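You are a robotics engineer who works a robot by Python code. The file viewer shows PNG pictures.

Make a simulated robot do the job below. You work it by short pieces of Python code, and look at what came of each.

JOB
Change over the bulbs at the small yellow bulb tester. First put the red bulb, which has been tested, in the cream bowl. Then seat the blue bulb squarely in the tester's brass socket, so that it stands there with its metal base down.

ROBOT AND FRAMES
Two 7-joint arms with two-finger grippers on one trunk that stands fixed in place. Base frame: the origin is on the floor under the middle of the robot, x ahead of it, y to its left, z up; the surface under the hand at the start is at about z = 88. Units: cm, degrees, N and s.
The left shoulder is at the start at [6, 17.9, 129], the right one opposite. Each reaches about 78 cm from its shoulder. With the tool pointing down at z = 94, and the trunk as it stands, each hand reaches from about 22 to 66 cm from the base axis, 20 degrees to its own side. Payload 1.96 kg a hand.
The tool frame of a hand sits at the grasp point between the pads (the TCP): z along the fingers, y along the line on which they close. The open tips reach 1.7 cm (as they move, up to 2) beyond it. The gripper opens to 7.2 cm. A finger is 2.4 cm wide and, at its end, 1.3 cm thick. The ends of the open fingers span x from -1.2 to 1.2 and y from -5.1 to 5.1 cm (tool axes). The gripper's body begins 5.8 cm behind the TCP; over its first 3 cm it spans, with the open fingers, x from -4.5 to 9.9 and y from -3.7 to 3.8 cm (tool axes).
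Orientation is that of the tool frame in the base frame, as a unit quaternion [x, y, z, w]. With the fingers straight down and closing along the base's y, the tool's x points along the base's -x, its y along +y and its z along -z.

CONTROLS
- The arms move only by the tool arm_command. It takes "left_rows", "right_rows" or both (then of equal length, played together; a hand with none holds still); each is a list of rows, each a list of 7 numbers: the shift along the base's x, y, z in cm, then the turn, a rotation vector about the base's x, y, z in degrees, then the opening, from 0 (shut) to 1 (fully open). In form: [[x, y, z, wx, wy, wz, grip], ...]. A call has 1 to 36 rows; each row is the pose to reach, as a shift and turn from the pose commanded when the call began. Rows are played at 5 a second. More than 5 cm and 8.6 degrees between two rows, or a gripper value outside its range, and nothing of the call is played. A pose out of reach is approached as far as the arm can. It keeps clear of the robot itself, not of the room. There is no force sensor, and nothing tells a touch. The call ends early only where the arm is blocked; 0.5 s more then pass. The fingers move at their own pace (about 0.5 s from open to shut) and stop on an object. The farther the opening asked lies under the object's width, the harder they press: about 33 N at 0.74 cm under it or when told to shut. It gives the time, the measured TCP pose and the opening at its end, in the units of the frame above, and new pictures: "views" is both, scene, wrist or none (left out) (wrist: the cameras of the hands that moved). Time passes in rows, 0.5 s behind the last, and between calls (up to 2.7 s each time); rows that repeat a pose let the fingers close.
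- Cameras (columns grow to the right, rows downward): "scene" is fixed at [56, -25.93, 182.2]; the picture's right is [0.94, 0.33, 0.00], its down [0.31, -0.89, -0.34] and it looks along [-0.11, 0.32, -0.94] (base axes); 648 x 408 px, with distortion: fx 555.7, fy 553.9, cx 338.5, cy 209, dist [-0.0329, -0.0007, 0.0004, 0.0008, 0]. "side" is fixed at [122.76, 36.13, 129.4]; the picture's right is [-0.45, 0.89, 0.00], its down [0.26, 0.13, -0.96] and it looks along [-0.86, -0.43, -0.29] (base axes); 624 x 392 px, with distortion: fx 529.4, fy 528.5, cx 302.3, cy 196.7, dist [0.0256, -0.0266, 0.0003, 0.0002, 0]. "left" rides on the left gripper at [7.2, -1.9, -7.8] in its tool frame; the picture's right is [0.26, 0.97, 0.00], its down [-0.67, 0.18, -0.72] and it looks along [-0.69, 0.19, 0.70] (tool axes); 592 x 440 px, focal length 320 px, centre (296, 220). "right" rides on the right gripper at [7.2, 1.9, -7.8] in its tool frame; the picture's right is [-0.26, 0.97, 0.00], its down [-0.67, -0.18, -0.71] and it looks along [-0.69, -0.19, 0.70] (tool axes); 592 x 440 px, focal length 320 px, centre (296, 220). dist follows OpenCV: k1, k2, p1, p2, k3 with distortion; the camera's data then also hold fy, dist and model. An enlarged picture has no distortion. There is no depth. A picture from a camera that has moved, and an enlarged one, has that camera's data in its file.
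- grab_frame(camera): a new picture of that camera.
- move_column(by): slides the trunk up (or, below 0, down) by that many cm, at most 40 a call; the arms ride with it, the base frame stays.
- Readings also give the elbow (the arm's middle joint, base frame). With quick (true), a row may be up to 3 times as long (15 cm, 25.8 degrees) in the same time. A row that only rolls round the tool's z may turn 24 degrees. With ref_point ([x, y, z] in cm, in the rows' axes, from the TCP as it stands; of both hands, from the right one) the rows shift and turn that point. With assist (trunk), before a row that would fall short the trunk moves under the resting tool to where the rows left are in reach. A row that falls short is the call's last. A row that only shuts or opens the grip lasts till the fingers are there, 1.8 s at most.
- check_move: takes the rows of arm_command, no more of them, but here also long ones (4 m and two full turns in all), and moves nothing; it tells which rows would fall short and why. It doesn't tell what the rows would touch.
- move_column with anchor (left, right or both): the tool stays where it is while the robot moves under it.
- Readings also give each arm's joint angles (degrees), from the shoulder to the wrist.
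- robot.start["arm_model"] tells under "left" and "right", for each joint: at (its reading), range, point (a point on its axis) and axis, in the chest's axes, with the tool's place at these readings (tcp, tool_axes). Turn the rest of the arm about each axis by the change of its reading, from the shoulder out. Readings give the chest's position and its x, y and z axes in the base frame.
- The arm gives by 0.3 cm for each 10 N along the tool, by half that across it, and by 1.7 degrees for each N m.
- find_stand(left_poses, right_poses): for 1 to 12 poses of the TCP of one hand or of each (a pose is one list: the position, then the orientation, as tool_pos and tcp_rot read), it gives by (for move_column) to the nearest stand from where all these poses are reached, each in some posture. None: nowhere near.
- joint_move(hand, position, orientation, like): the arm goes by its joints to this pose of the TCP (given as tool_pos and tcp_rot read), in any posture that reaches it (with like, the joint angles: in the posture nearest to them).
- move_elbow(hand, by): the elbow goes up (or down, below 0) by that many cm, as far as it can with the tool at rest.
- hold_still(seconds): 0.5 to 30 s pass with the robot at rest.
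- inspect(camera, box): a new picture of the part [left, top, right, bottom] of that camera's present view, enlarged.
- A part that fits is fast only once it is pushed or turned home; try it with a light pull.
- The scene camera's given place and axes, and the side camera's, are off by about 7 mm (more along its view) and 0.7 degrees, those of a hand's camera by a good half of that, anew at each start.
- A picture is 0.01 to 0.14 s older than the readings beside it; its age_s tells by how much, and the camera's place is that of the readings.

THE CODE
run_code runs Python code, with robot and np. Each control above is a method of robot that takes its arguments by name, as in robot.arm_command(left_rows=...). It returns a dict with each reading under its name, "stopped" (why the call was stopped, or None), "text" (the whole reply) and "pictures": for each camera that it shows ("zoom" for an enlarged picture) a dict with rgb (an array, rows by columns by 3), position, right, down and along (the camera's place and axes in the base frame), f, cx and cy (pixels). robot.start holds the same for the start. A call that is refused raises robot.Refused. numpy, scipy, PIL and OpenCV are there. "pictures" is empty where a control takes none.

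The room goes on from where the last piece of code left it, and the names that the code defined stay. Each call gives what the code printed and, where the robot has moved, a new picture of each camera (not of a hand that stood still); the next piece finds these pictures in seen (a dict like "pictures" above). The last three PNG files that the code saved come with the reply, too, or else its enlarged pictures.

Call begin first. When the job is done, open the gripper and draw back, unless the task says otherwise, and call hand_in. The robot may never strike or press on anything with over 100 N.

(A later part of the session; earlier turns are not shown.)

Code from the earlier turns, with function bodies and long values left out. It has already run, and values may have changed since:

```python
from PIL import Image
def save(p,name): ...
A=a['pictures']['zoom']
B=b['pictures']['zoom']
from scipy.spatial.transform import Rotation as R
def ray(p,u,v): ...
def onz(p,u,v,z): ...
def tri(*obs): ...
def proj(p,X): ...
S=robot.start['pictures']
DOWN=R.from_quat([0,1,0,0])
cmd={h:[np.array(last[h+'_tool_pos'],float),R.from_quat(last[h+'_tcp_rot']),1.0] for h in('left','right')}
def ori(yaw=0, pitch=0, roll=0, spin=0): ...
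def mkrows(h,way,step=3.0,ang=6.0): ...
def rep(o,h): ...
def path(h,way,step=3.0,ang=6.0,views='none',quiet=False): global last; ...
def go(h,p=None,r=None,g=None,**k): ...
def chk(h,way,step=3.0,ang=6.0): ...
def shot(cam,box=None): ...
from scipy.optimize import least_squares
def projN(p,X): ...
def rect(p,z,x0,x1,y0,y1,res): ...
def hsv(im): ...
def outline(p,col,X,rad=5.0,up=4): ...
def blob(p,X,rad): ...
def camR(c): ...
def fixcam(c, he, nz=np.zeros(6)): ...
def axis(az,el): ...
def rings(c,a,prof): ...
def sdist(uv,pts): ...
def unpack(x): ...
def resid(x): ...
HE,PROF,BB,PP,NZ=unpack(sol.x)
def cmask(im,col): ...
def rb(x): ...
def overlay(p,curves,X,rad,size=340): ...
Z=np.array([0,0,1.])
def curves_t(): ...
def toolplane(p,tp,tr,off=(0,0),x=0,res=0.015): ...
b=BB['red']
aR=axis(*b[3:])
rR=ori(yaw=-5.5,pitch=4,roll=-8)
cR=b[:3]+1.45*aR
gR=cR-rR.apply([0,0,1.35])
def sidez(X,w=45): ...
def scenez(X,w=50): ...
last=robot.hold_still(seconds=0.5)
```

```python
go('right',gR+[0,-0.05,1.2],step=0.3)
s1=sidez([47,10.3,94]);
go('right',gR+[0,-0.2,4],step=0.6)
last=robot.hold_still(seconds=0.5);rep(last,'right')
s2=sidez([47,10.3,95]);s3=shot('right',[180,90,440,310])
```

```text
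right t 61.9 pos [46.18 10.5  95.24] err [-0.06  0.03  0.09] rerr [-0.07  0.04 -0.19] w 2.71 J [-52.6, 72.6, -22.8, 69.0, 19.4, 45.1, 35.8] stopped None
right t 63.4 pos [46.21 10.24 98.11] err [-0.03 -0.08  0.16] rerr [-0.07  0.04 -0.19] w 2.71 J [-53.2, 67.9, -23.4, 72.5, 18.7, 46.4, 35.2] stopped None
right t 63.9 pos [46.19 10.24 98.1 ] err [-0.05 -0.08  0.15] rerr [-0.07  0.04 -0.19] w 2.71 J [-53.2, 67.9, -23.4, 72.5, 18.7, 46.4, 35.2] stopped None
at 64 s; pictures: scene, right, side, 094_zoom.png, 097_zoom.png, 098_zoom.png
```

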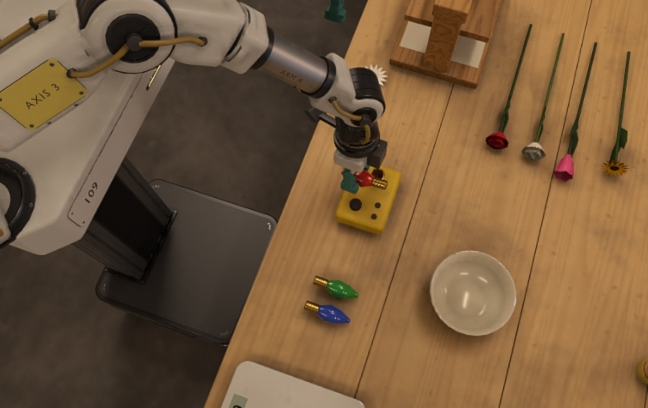

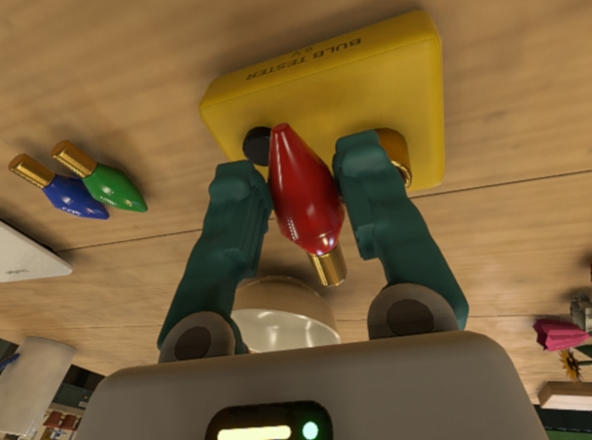

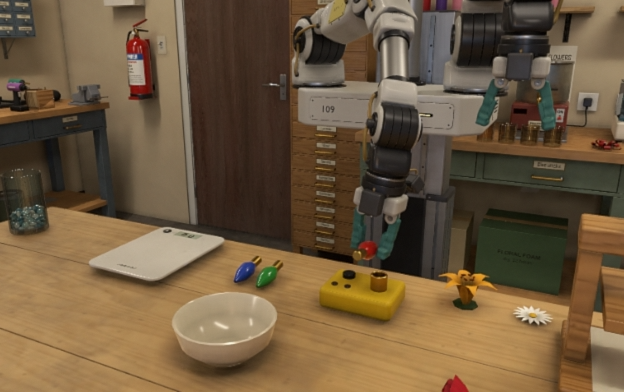

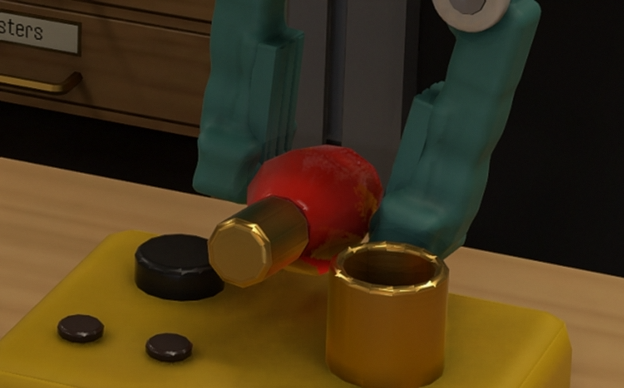

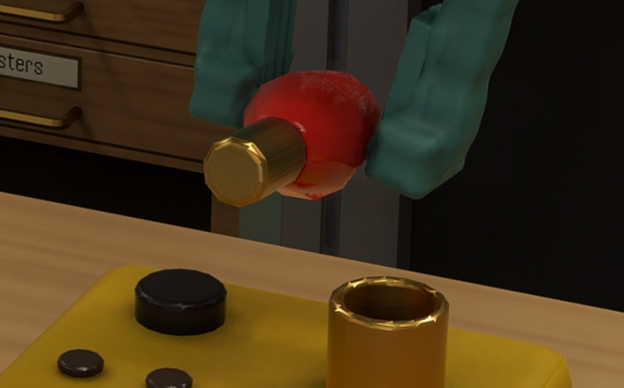

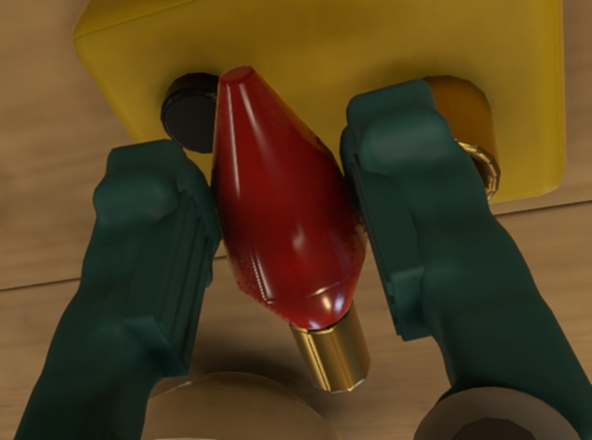

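```python
go('right',[48,4,103],ori(yaw=10,pitch=8),step=2,ang=4)
b1=scenez([70.4,-1.7,92],w=75);b2=sidez([70.4,-1.7,91],w=70)
for pit in (25,30,35,40):
    r=ori(yaw=14,pitch=pit)
    print(pit,robot.find_stand(right_poses=[[68.5,-2.1,91.5,*map(float,r.as_quat())]])['text'])
```

```text
right t 65.4 pos [ 47.91   3.92 103.04] err [-0.09 -0.08  0.04] rerr [-0.   -0.06  0.  ] w 2.71 J [-40.7, 49.9, -15.6, 93.4, 17.3, 31.2, 7.1] stopped None
25 by: None
30 by: -20.0
35 by: -20.0
40 by: -20.0
at 65 s; pictures: scene, right, side, 101_zoom.png, 102_zoom.png
```

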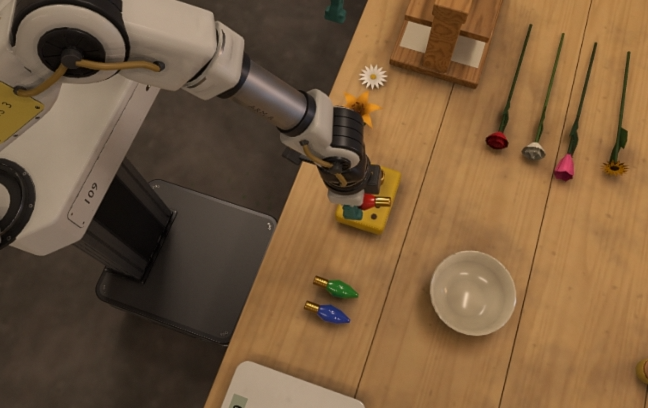

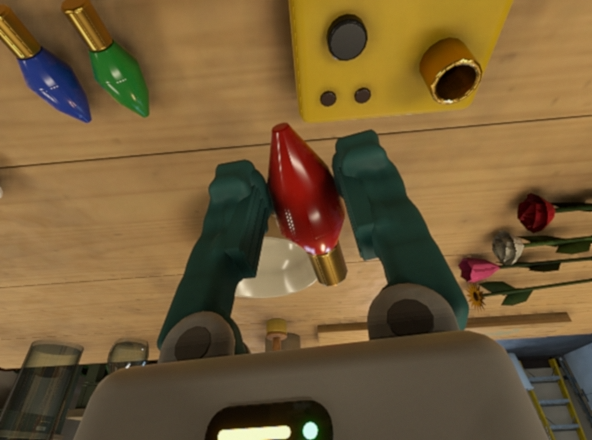

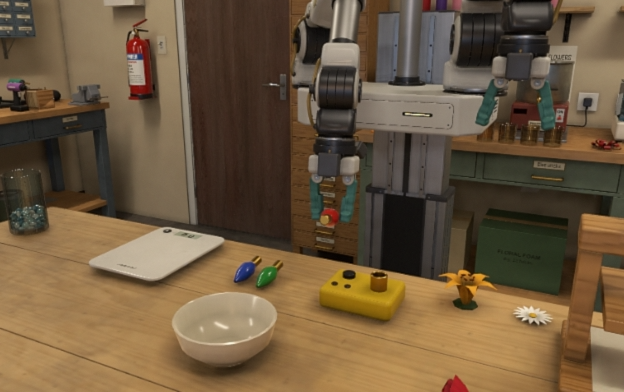

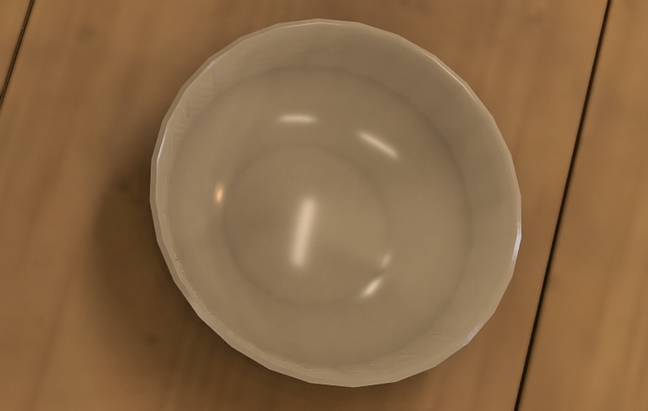

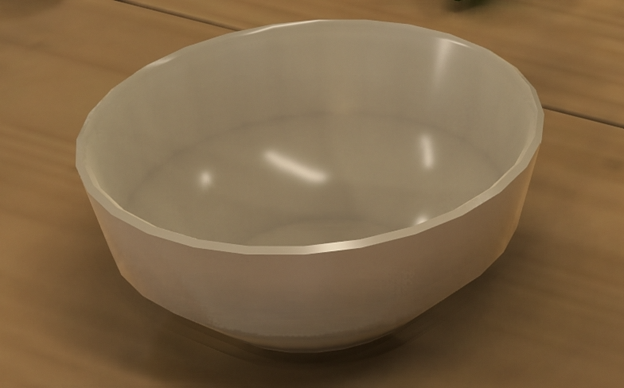

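```python
rimA=np.array([(151,165),(150,203),(172,283),(230,343),(310,381),(352,387),(435,365),(495,305),(521,235),(508,165),(470,88),(400,35),(318,19),(240,38),(180,92)],float)
rimB=np.array([(76,163),(85,122),(130,78),(240,31),(330,19),(430,32),(520,73),(543,112),(540,150),(505,192),(420,233),(305,253),(190,247),(100,203)],float)
def rb(x):
    G=rings(x[:3],Z,[(0,x[3])])
    return np.r_[sdist(projN(b1,G),rimA),sdist(projN(b2,G),rimB)]
s=least_squares(rb,[70.4,-1.7,93,7]);BOWL=s.x;print(BOWL,abs(s.fun).max())
for z in (88.3,88.6,89,89.5): print(z,onz(b1,305,225,z),np.linalg.norm(onz(b1,387,225,z)-onz(b1,305,225,z)))
print('scene vs hand cam at socket',tri((A,354,103),(B,387,133))[0])
# in-hand pose of the red bulb
PROF2=[(s_,r_+0.04) for s_,r_ in PROF]
def fitbulb(views,col,x0,prof=PROF2,show=None):
    obs=[]
    for p in views:
        o=outline(p,col,x0[:3]+1.0*axis(*x0[3:]),rad=3.6,up=2)
        if o is not None and len(o[0])>5: obs.append((p,o[0]))
    def f(x):
        G=rings(x[:3],axis(x[3],x[4]),prof)
        return np.concatenate([sdist(projN(p,G),q)/p['f']*((x[:3]-p['position'])@p['along'])/0.03 for p,q in obs])
    s=least_squares(f,x0,loss='soft_l1');print('fit',s.x,'med',np.median(abs(s.fun)).round(2),[len(q) for p,q in obs]);return s.x
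h=fixcam(shot('right'),HE);sv=sidez([48,4,102],w=40)
tp,tr=h['tp2'],h['tr2']
x0=np.r_[tp+tr.apply([-1.4,0,1.2]),190,-12]
xr=fitbulb([h,sv],'red',x0)
print('in tool',tr.inv().apply(xr[:3]-tp),tr.inv().apply(axis(*xr[3:])))
go('left',[31,32,119],DOWN,1)
```

```text
[70.4  -1.63 93.41  7.  ] 3.9072918519967743
88.3 [70.42 -1.68 88.3 ] 3.248758606921847
88.6 [70.37 -1.76 88.6 ] 3.2383791864524554
89 [70.31 -1.86 89.  ] 3.224539959159916
89.5 [70.23 -1.99 89.5 ] 3.2072409250442426
scene vs hand cam at socket [49.36 12.83 93.88]
fit [ 49.56   4.32 101.97 192.12 -10.22] med 0.7 [55, 56]
in tool [-1.51  0.05  1.36] [ 1.   -0.04  0.04]
left t 66.5 pos [ 30.86  31.88 119.15] err [-0.14 -0.12  0.15] rerr [-0.11  0.    0.11] w 7.21 J [21.9, -1.7, -7.5, 133.2, -0.2, 48.5, -29.4] stopped None
at 67 s; pictures: scene, left, side, 109_zoom.png
```

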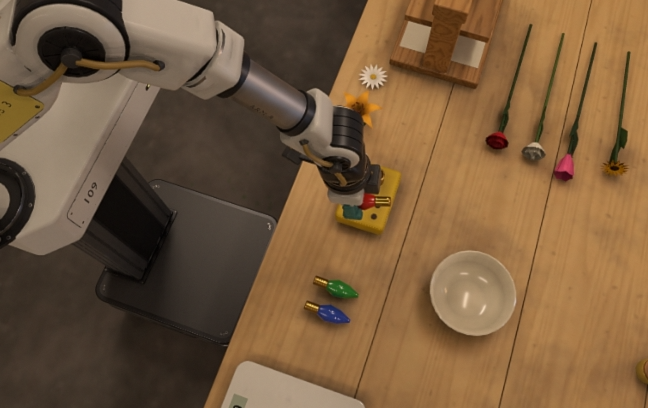

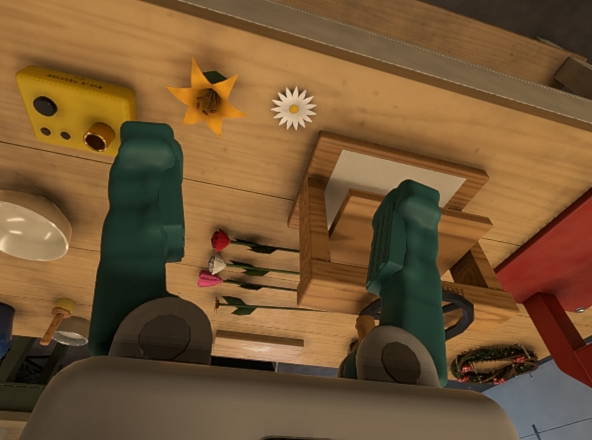

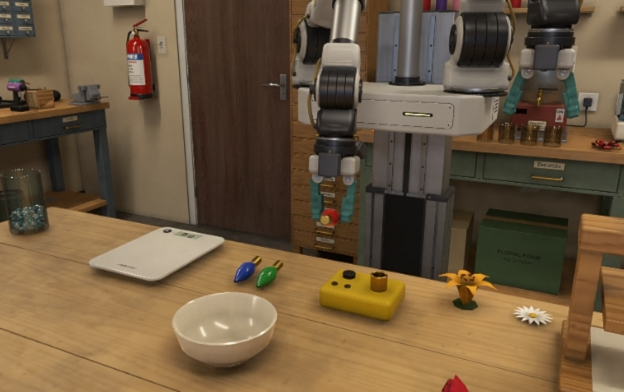

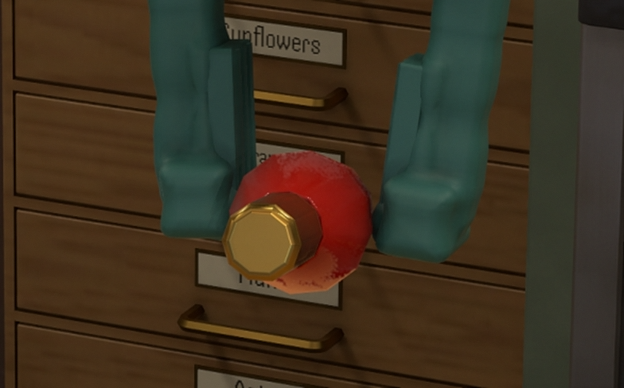

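```python
go('right',[56,0,104],ori(yaw=14,pitch=30),step=2,ang=4)
o=robot.move_column(by=-18,anchor='right');last=o;rep(o,'right');print(o['text'])
cmd['left'][0]=np.array(o['left_tool_pos'])
for pit in (28,31,34):
    r=ori(yaw=14,pitch=pit)
    chk('right',[([69.6,-1.9,100],r,None),([69.6,-1.9,91.6],r,None)])
```

```text
right t 68.2 pos [ 56.06  -0.03 103.92] err [ 0.06 -0.03 -0.08] rerr [0.26 0.03 0.1 ] w 2.71 J [-27.0, 49.6, -7.8, 95.8, 15.9, 5.2, -5.8] stopped None
right t 71.5 pos [ 55.97  -0.12 104.05] err [-0.03 -0.12  0.05] rerr [ 0.31  0.15 -0.12] w 2.71 J [-37.1, 27.4, -20.7, 95.1, 12.2, 29.5, -1.8] stopped None
time: 71.5
left_tool_pos: [31.01, 32.05, 101.14]
left_tcp_rot: [-0.001, 1.0, 0.0, -0.001]
left_width: 7.21
left_joint angles: [19.7, -1.9, -9.6, 132.9, -0.4, 48.9, -29.1]
left_elbow: [8.2, 19.14, 138.12]
right_tool_pos: [55.97, -0.12, 104.05]
right_tcp_rot: [-0.116, 0.959, 0.034, 0.256]
right_width: 2.71
right_joint angles: [-37.1, 27.4, -20.7, 95.1, 12.2, 29.5, -1.8]
right_elbow: [18.83, -9.8, 133.56]
trunk travel left (down, up): [-65.5, 33.5]
chest position: [0.16, 0.12, 110.86]
chest axes: [[1.0, 0.0, -0.0014], [0.0, 1.0, -0.0008], [0.0014, 0.0008, 1.0]]
every row is in reach
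every row is in reach
every row is in reach
at 71 s; pictures: scene, right, left, side
```

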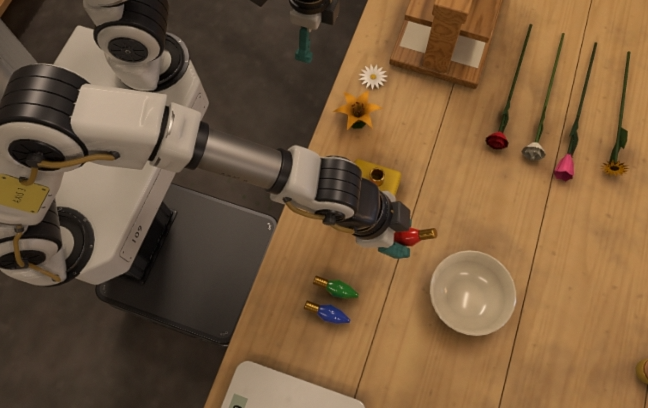

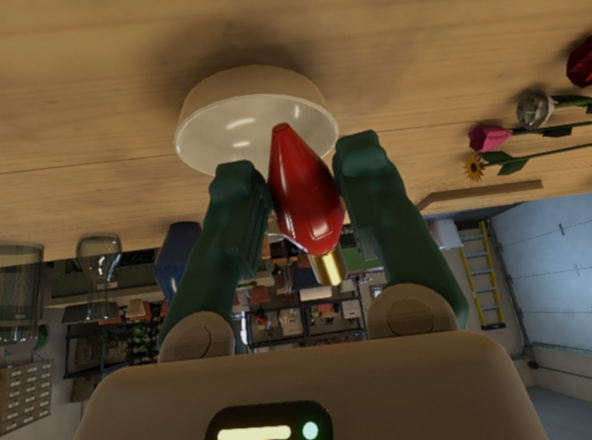

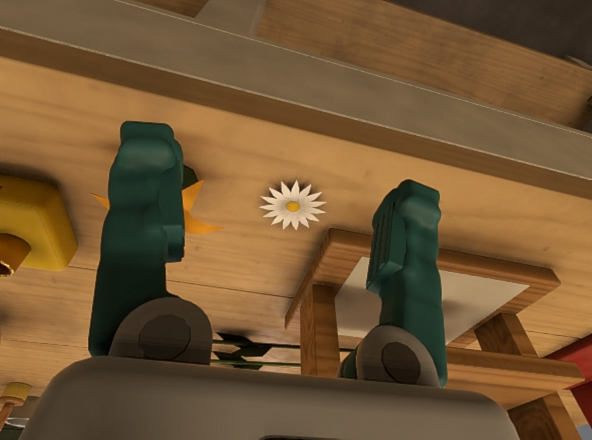

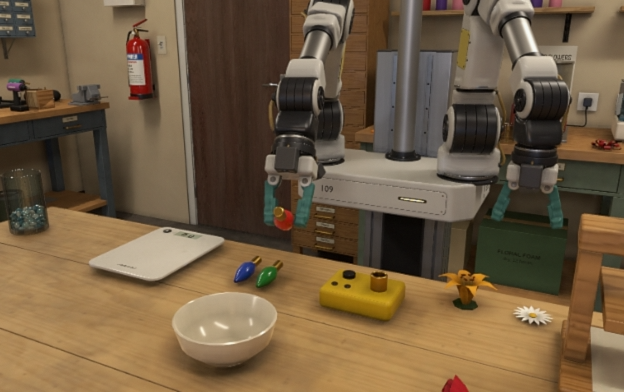

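```python
rB=ori(yaw=14,pitch=28)
go('right',[69.6,-1.9,100],rB,step=2)
go('right',[69.8,-1.85,93.6],rB,step=1)
last=robot.hold_still(seconds=0.5);rep(last,'right')
s1=sidez([68,-2,94],w=80);s2=scenez([69,-2,92],w=75)
```

```text
right t 73.5 pos [69.65 -2.02 99.99] err [ 0.05 -0.12 -0.01] rerr [-0.02  0.01 -0.15] w 2.71 J [-20.0, 62.1, -15.5, 42.5, 16.8, 48.7, -5.8] stopped None
right t 75.4 pos [69.75 -1.79 93.53] err [-0.05  0.06 -0.07] rerr [-0.02  0.01 -0.15] w 2.71 J [-19.8, 67.7, -14.2, 43.9, 17.1, 41.7, -6.3] stopped None
right t 75.9 pos [69.75 -1.79 93.56] err [-0.05  0.06 -0.04] rerr [-0.12  0.14 -0.3 ] w 2.71 J [-19.7, 67.7, -14.2, 43.8, 17.1, 41.7, -6.3] stopped None
at 76 s; pictures: scene, right, side, 121_zoom.png, 122_zoom.png
```

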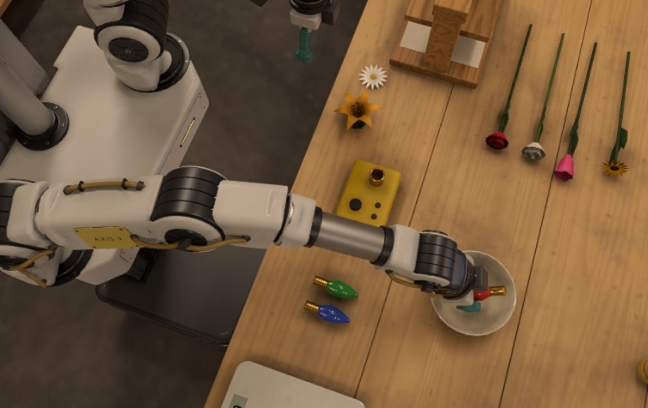

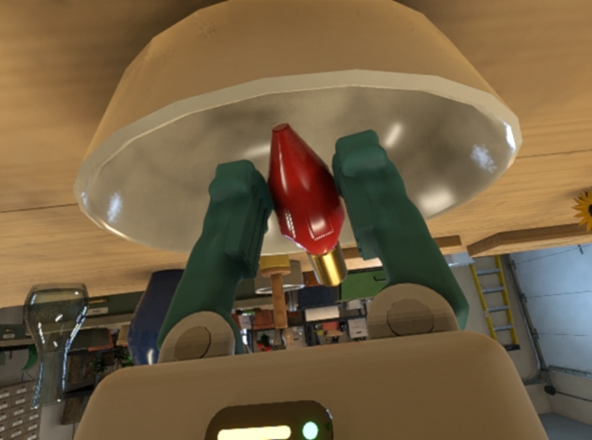

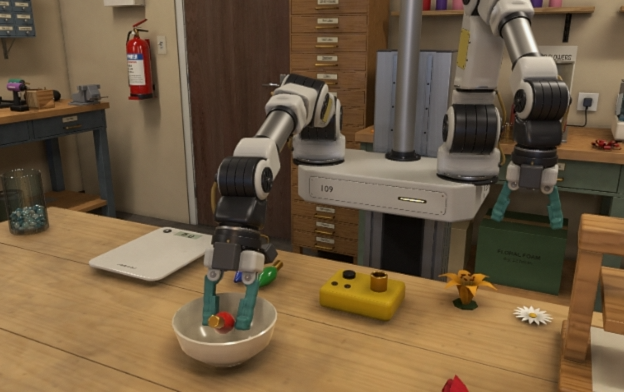

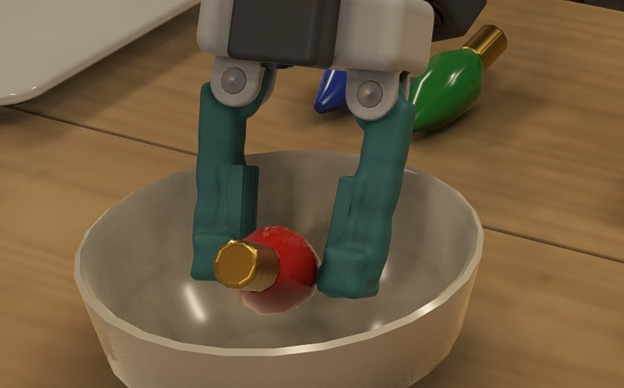

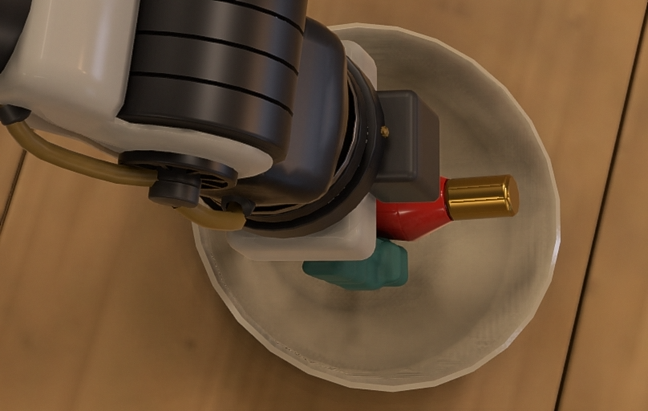

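```python
go('right',[69.9,-1.85,91.6],rB,step=0.4)
last=robot.hold_still(seconds=0.5);rep(last,'right')
s1=sidez([68,-2,93],w=80)
path('right',[(None,None,g) for g in (0.33,0.37,0.40,0.43,0.46,0.49,0.52,0.52,0.52)])
last=robot.hold_still(seconds=1.0);rep(last,'right')
s2=scenez([69,-2,92],w=75)
go('right',[69.3,-2.0,95],rB,step=0.6,quiet=True)
go('right',[66,-2.8,103],rB,step=2)
s3=scenez([70,-2,92],w=75)
```

```text
right t 77.5 pos [69.89 -1.97 91.52] err [-0.01 -0.12 -0.08] rerr [-0.12  0.14 -0.3 ] w 2.71 J [-19.4, 70.4, -13.8, 42.7, 17.2, 40.1, -6.4] stopped None
right t 78.0 pos [69.9  -1.96 91.54] err [ 0.   -0.11 -0.06] rerr [-0.12  0.14 -0.3 ] w 2.71 J [-19.4, 70.4, -13.8, 42.6, 17.2, 40.2, -6.4] stopped None
right t 80.6 pos [69.91 -1.92 91.53] err [ 0.01 -0.07 -0.07] rerr [-0.01 -0.1  -0.15] w 3.72 J [-19.5, 70.2, -13.8, 43.0, 17.1, 39.7, -6.4] stopped None
right t 81.6 pos [69.91 -1.92 91.54] err [ 0.01 -0.07 -0.06] rerr [-0.01 -0.1  -0.15] w 3.72 J [-19.5, 70.2, -13.8, 43.0, 17.1, 39.7, -6.4] stopped None
right t 84.6 pos [ 66.1   -2.91 103.17] err [ 0.1  -0.11  0.17] rerr [-0.01 -0.1  -0.15] w 3.72 J [-22.3, 47.7, -14.7, 62.4, 15.0, 43.0, -7.3] stopped None
at 85 s; pictures: scene, right, side, 126_zoom.png, 129_zoom.png, 132_zoom.png
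```

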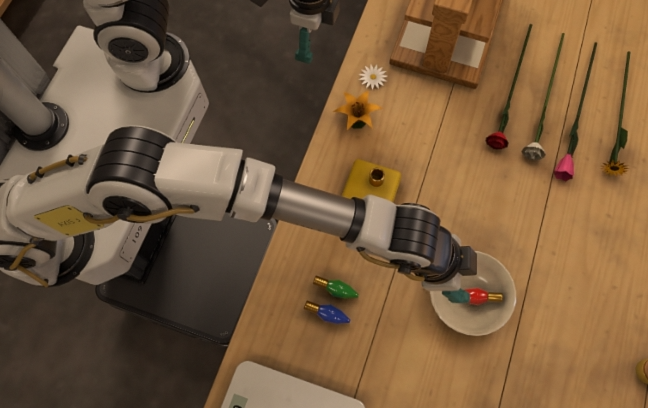

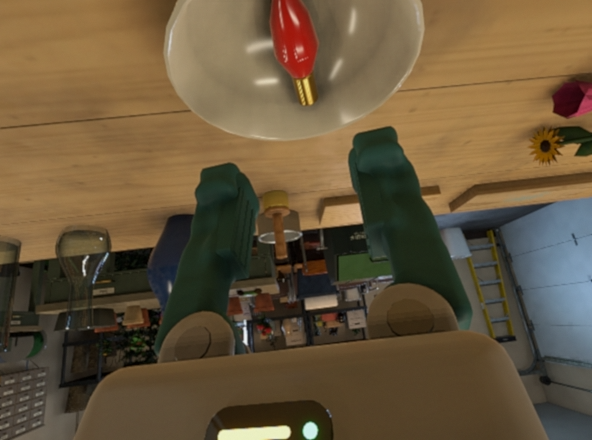

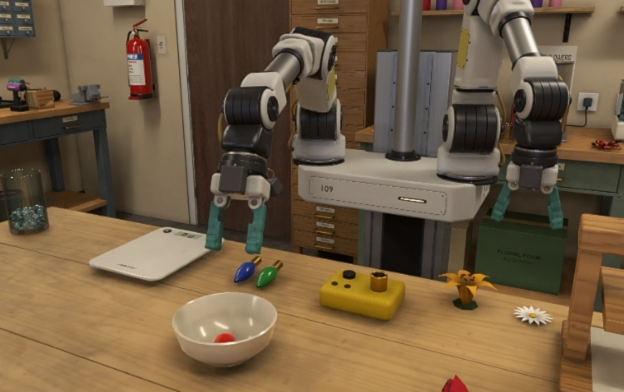

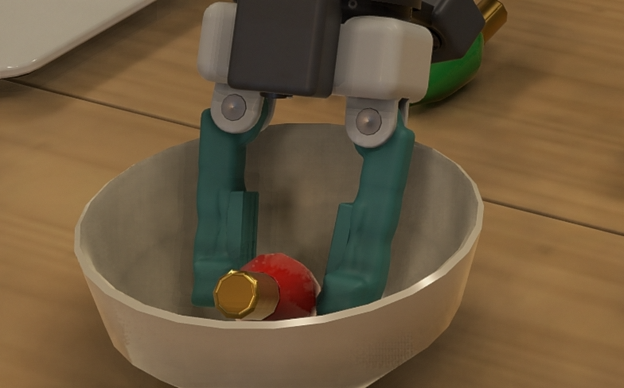

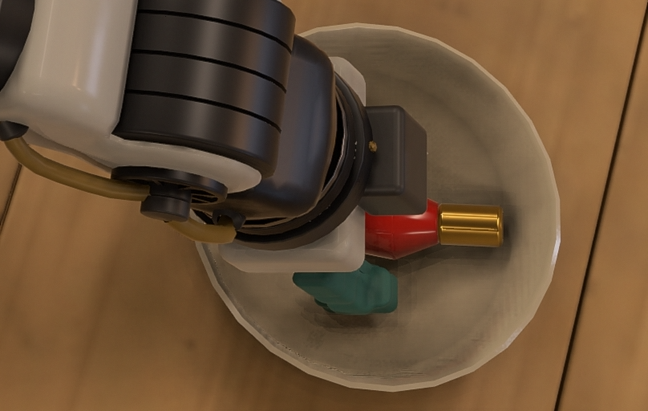

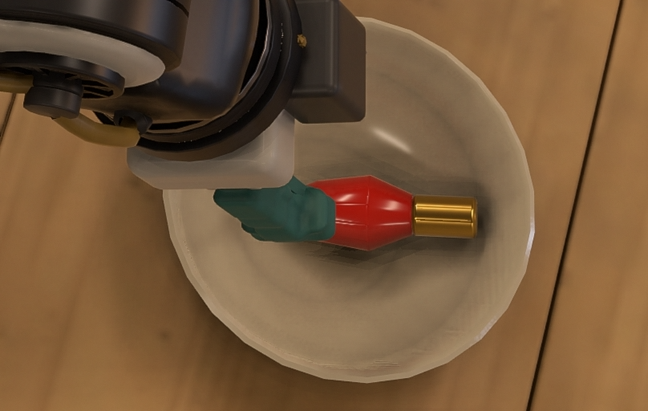

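```python
go('right',[50,-9,104],ori(yaw=0,pitch=0),step=3,ang=6)
o=robot.move_column(by=18,anchor='right');last=o;rep(o,'right')
cmd['left'][0]=np.array(o['left_tool_pos'])
path('right',[([50,-11,102],ori(yaw=90),0.4),([50,-12,100],ori(yaw=179.5),0.4)],ang=7)
def hor(psi,beta=0): # tool horizontal (beta below it), camera up, pointing along azimuth psi
    return ori(yaw=180+psi,pitch=-(90-beta))
print(hor(15).as_matrix())
for psi in (0,15,30):
    print(psi)
    chk('right',[([49,-15,90.6],ori(yaw=180,pitch=10),None),([49,-15,104],None,None),([47,0,104],hor(psi,45),None),([48,12.4,104],hor(psi),None),([48,12.4,95.5],hor(psi),None)],step=6,ang=10)
print(ori(yaw=180,pitch=10).as_matrix())
```

```text
right t 86.3 pos [ 55.29  -6.92 103.69] err [ 5.29  2.08 -0.31] rerr [  1.26 -10.33   4.36] w 3.72 J [-18.9, 31.4, -8.6, 83.4, 4.9, 54.9, 5.0] stopped None
right t 89.5 pos [ 55.28  -6.88 103.69] err [ 5.28  2.12 -0.31] rerr [  1.26 -10.33   4.36] w 3.72 J [-17.4, 51.3, -6.4, 86.5, 7.9, 32.0, 3.0] stopped None
right t 93.9 pos [ 55.35  -9.42 101.04] err [5.35 2.58 1.04] rerr [  4.2    9.95 -51.4 ] w 2.87 J [1.0, 65.1, 12.6, 66.7, -3.6, 55.0, -120.7] stopped None
[[ 0.    0.26  0.97]
 [ 0.   -0.97  0.26]
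 [ 1.    0.   -0.  ]]
0
right hand would fall short: row 1, 2, 3, 4, 5, 6, 18 (row 1: joint 6 at its end (1 is at the shoulder); short by 4.5 cm and 5.0 degrees; another posture of the arm reaches the last pose; with assist the robot looks for a place from which the rows are in reach)
15
right hand would fall short: row 1, 2, 3, 4, 5, 6 (row 1: joint 6 at its end (1 is at the shoulder); short by 4.5 cm and 5.0 degrees; another posture of the arm reaches the last pose; with assist the robot looks for a place from which the rows are in reach)
30
right hand would fall short: row 1, 2, 3, 4, 5, 6 (row 1: joint 6 at its end (1 is at the shoulder); short by 4.5 cm and 5.0 degrees; another posture of the arm reaches the last pose; with assist the robot looks for a place from which the rows are in reach)
[[ 0.98 -0.   -0.17]
 [-0.   -1.    0.  ]
 [-0.17  0.   -0.98]]
at 94 s; pictures: scene, right, left, side
```

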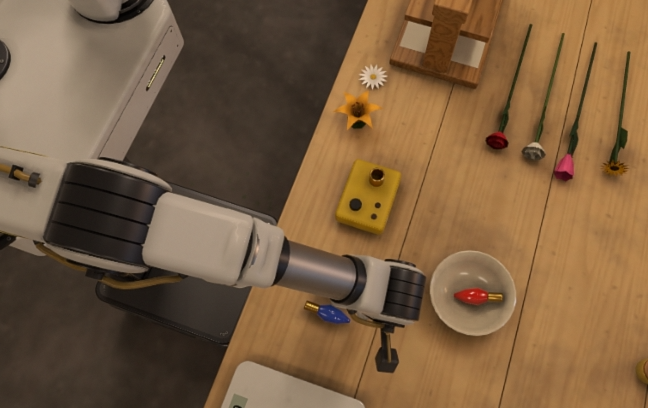

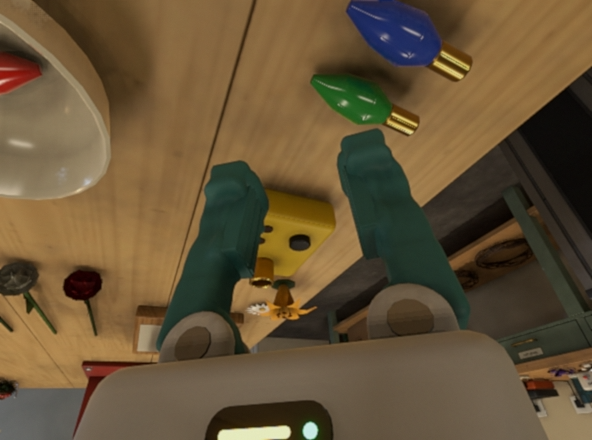

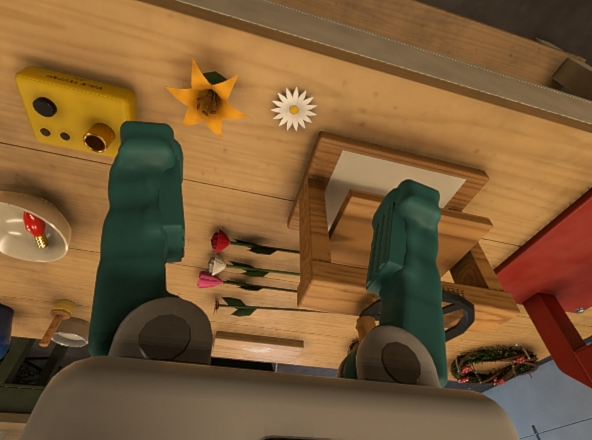

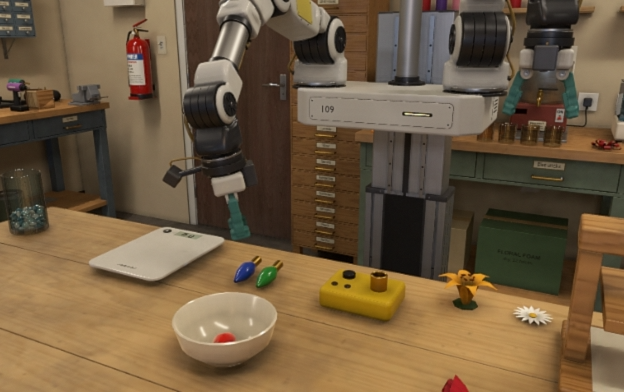

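```python
print(last['text'])
def rebase(h,o=None):
    o=o or last
    cmd[h][0]=np.array(o[h+'_tool_pos'],float);cmd[h][1]=R.from_quat(o[h+'_tcp_rot'])
_path=path
def path(h,way,step=3.0,ang=6.0,views='none',quiet=False):
    o=_path(h,way,step,ang,views,quiet)
    e=np.linalg.norm(np.array(o[h+'_tool_pos'])-cmd[h][0]);er=np.degrees((R.from_quat(o[h+'_tcp_rot'])*cmd[h][1].inv()).magnitude())
    if e>0.6 or er>2:
        print(o['text']);rebase(h,o);raise RuntimeError('fell short %.2f %.1f'%(e,er))
    return o
last=robot.hold_still(seconds=0.5);rebase('right');rebase('left')
go('right',[48,-11,101],ori(yaw=135))
go('right',[47,-12,99],ori(yaw=179.5))
for psi in (0,15,30):
    print(psi)
    chk('right',[([48,-15,90.6],ori(yaw=180,pitch=10),None),([46,-15,100],ori(yaw=180,pitch=0),None),([47,0,104],hor(psi,45),None),([48,12.4,104],hor(psi),None),([48,12.4,95.5],hor(psi),None)],step=6,ang=10)
```

```text
time: 93.9
left_tool_pos: [30.84, 31.78, 118.98]
left_tcp_rot: [-0.001, 1.0, 0.0, -0.001]
left_width: 7.21
left_joint angles: [20.0, -1.7, -9.4, 133.2, -0.4, 48.4, -29.2]
left_elbow: [8.29, 19.4, 156.44]
right_tool_pos: [55.35, -9.42, 101.04]
right_tcp_rot: [0.895, -0.437, -0.084, -0.035]
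right_width: 2.87
right_joint angles: [1.0, 65.1, 12.6, 66.7, -3.6, 55.0, -120.7]
right_elbow: [31.89, -17.29, 137.38]
right hand out of reach, approached as far as the arm can: row 19 (row 19: joint 6 at its end (1 is at the shoulder); short by 0.3 cm and 8.0 degrees)
right joints allow a turn about the tool's z of: [300.0, -50.0]
trunk travel left (down, up): [-83.5, 15.5]
chest position: [0.22, 0.07, 128.95]
chest axes: [[1.0, 0.0, -0.002], [0.0, 1.0, -0.0004], [0.002, 0.0004, 1.0]]
right t 96.2 pos [ 47.99 -10.96 101.06] err [-0.01  0.04  0.06] rerr [-0.21  0.09  0.08] w 2.87 J [-2.8, 48.6, 8.1, 98.8, -11.2, 33.3, -117.5] stopped None
right t 98.1 pos [ 46.95 -11.91  99.09] err [-0.05  0.09  0.09] rerr [-0.   -0.34  0.16] w 2.87 J [6.0, 51.8, 16.9, 100.8, -26.7, 30.8, -151.8] stopped None
0
right hand would fall short: row 14, 15, 16 (row 14: the arm would meet the other arm; short by 2.0 cm and 8.0 degrees; another posture of the arm reaches the last pose; with assist the robot looks for a place from which the rows are in reach)
15
every row is in reach
30
every row is in reach
at 98 s; pictures: scene, right, side
```

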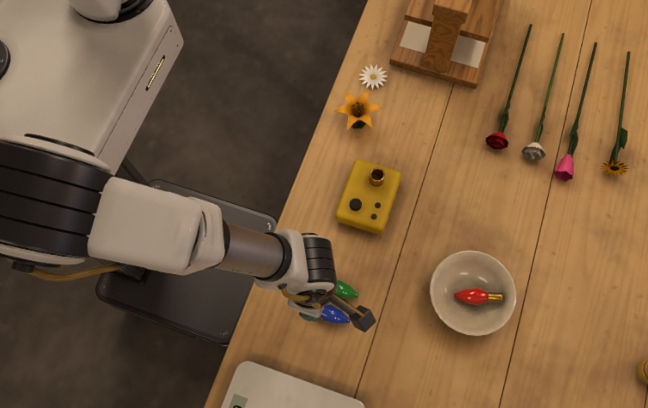

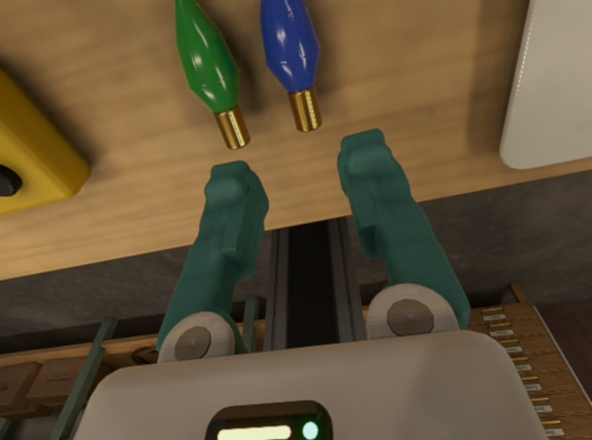

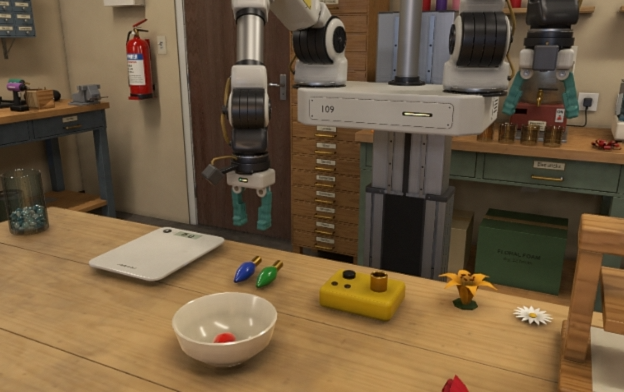

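```python
b=BB['blue'];aB=axis(*b[3:]);cB=b[:3]-2.85*aB
rG=ori(yaw=179.5)
gB=cB+[0,-0.08,0.8];print(gB)
go('right',gB+[0,0,3],rG,0.325,step=1.5)
last=robot.hold_still(seconds=0.5);rep(last,'right')
h=fixcam(shot('right'),HE)
tp,tr=h['tp2'],h['tr2']
cur=[(rings(BB[k][:3],axis(*BB[k][3:]),PROF+[(-3.85,.8)]),(255,255,255)) for k in('blue','green')]
Image.fromarray(overlay(h,cur,[47,-11,90],6,700)).save('ov.png')
s1=sidez([47,-11,91]);Image.fromarray(s1['rgb']).save('s1.png')
```

```text
[ 46.2  -12.08  90.66]
right t 99.7 pos [ 46.18 -11.94  93.78] err [-0.02  0.14  0.12] rerr [-0.11  0.    0.27] w 2.77 J [2.4, 59.7, 12.6, 98.1, -26.7, 25.0, -151.3] stopped None
right t 100.2 pos [ 46.19 -11.94  93.8 ] err [-0.01  0.14  0.14] rerr [-0.11  0.12  0.27] w 2.34 J [2.4, 59.7, 12.6, 98.0, -26.7, 25.2, -151.3] stopped None
at 100 s; pictures: scene, right, side, ov.png, s1.png
```

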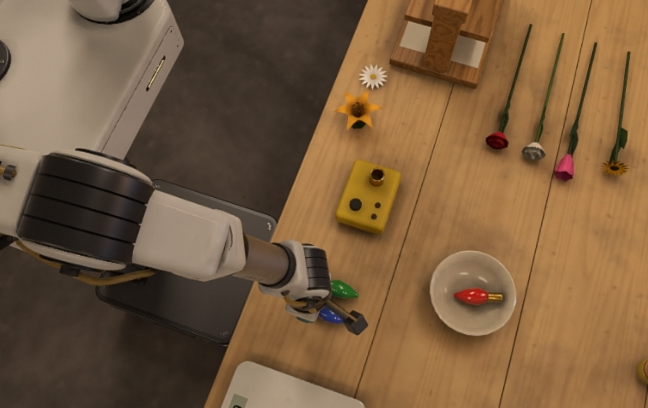

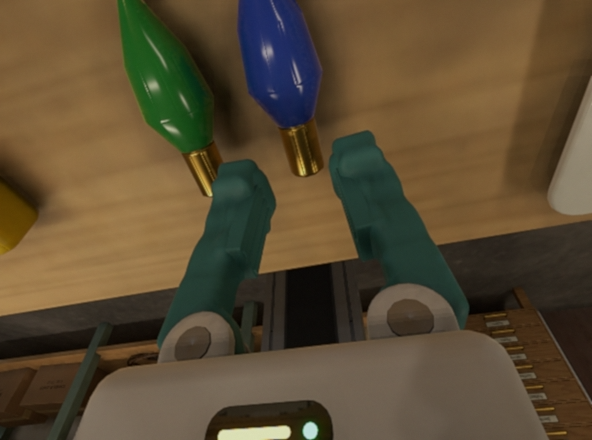

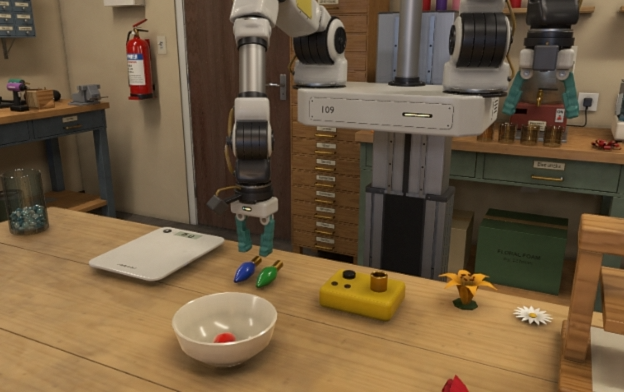

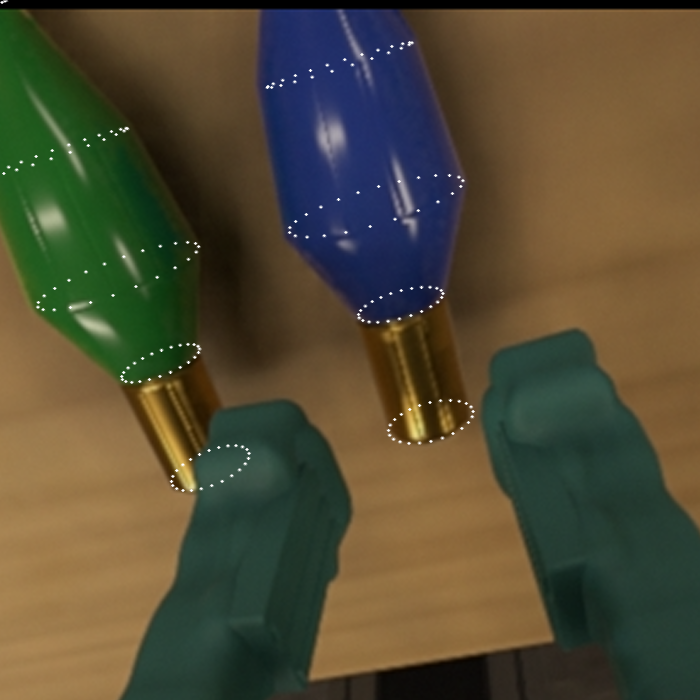

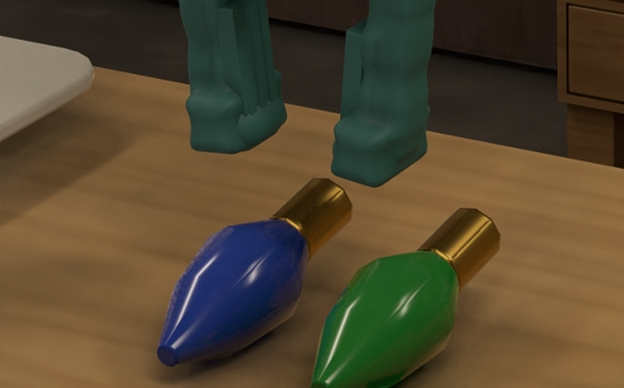

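```python
cmd['right'][0]=cmd['right'][0]+[0,0.09,0.08]
go('right',gB+[0,0,1.2],rG,step=0.6)
s0=shot('right',[130,40,440,270])
go('right',gB,rG,step=0.4)
last=robot.hold_still(seconds=0.5);rep(last,'right')
s1=sidez([47,-11,90]);s2=shot('right',[130,40,440,270])
```

```text
right t 101.4 pos [ 46.08 -12.14  91.89] err [-0.12 -0.06  0.03] rerr [-0.11  0.    0.16] w 2.37 J [2.0, 63.0, 11.9, 96.0, -27.3, 23.9, -151.0] stopped None
right t 102.5 pos [ 46.04 -12.05  90.71] err [-0.16  0.03  0.05] rerr [-0.11  0.    0.16] w 2.37 J [1.6, 65.2, 11.5, 94.4, -27.7, 23.2, -150.8] stopped None
right t 103.0 pos [ 46.03 -12.05  90.72] err [-0.17  0.03  0.06] rerr [-0.12 -0.11  0.39] w 2.37 J [1.6, 65.2, 11.5, 94.4, -27.7, 23.2, -150.7] stopped None
at 103 s; pictures: scene, right, side, 154_zoom.png, 157_zoom.png, 158_zoom.png
```

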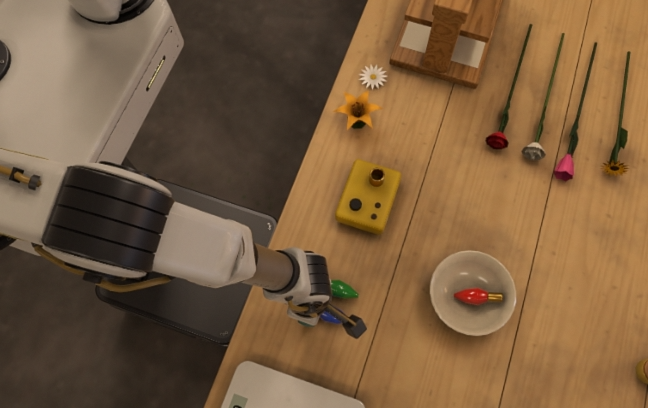

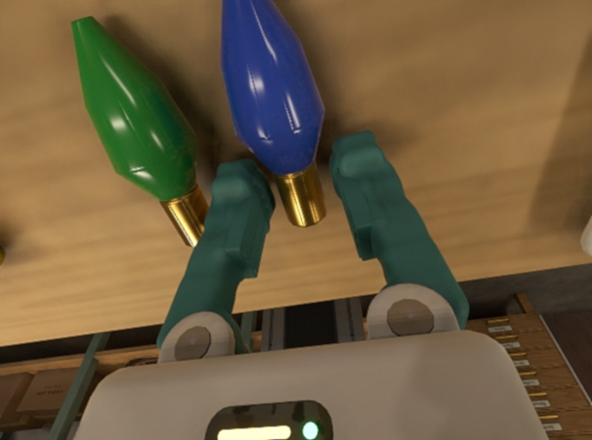

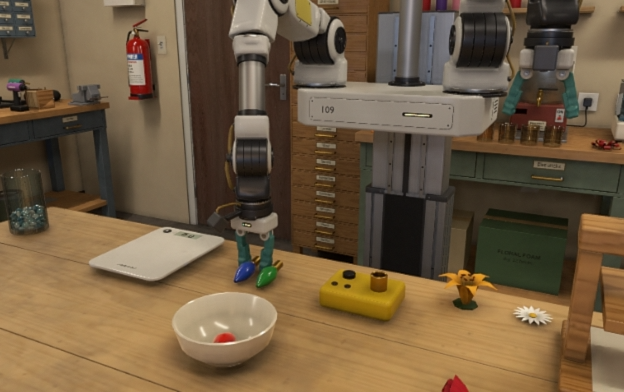

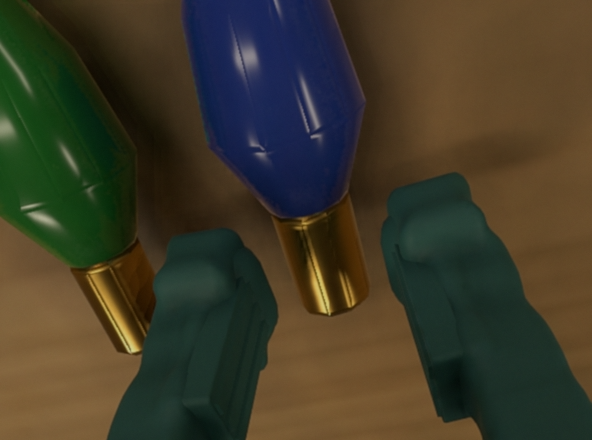

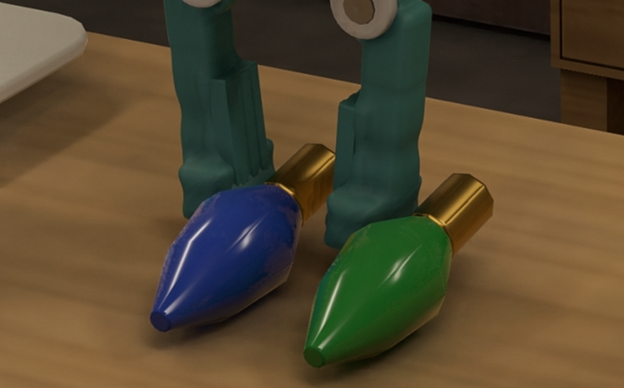

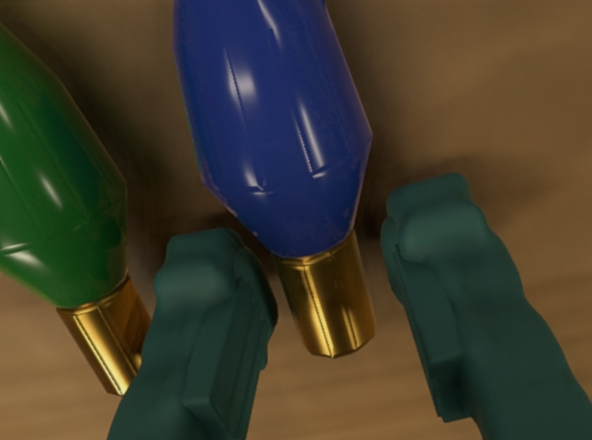

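```python
print('scale edge',onz(S['scene'],248,362,89.5),onz(S['scene'],355,399,89.5))
path('right',[(None,None,g) for g in (0.27,0.22,0.17,0.11,0.11,0.11,0.11)])
last=robot.hold_still(seconds=0.5);rep(last,'right')
go('right',gB+[0,-0.2,1.0],step=0.3)
last=robot.hold_still(seconds=0.5);rep(last,'right')
s1=sidez([47,-11,90]);s2=shot('right',[130,0,440,230])
```

```text
scale edge [ 39.72 -23.84  89.5 ] [ 57.88 -23.44  89.5 ]
right t 105.3 pos [ 46.06 -12.02  90.75] err [-0.14  0.06  0.09] rerr [-0.12 -0.34  0.16] w 1.53 J [1.5, 65.1, 11.4, 94.5, -27.8, 22.9, -150.6] stopped None
right t 105.8 pos [ 46.06 -12.01  90.75] err [-0.14  0.07  0.09] rerr [-0.12 -0.34  0.16] w 1.53 J [1.6, 65.1, 11.4, 94.5, -27.8, 22.9, -150.6] stopped None
right t 106.9 pos [ 46.14 -12.19  91.7 ] err [-0.06  0.09  0.04] rerr [-0.12 -0.11  0.27] w 1.53 J [2.3, 63.3, 12.0, 95.9, -27.8, 23.5, -151.0] stopped None
right t 107.4 pos [ 46.14 -12.2   91.7 ] err [-0.06  0.08  0.04] rerr [-0.12 -0.11  0.27] w 1.53 J [2.3, 63.3, 12.0, 95.9, -27.7, 23.5, -151.0] stopped None
at 107 s; pictures: scene, right, side, 164_zoom.png, 165_zoom.png
```

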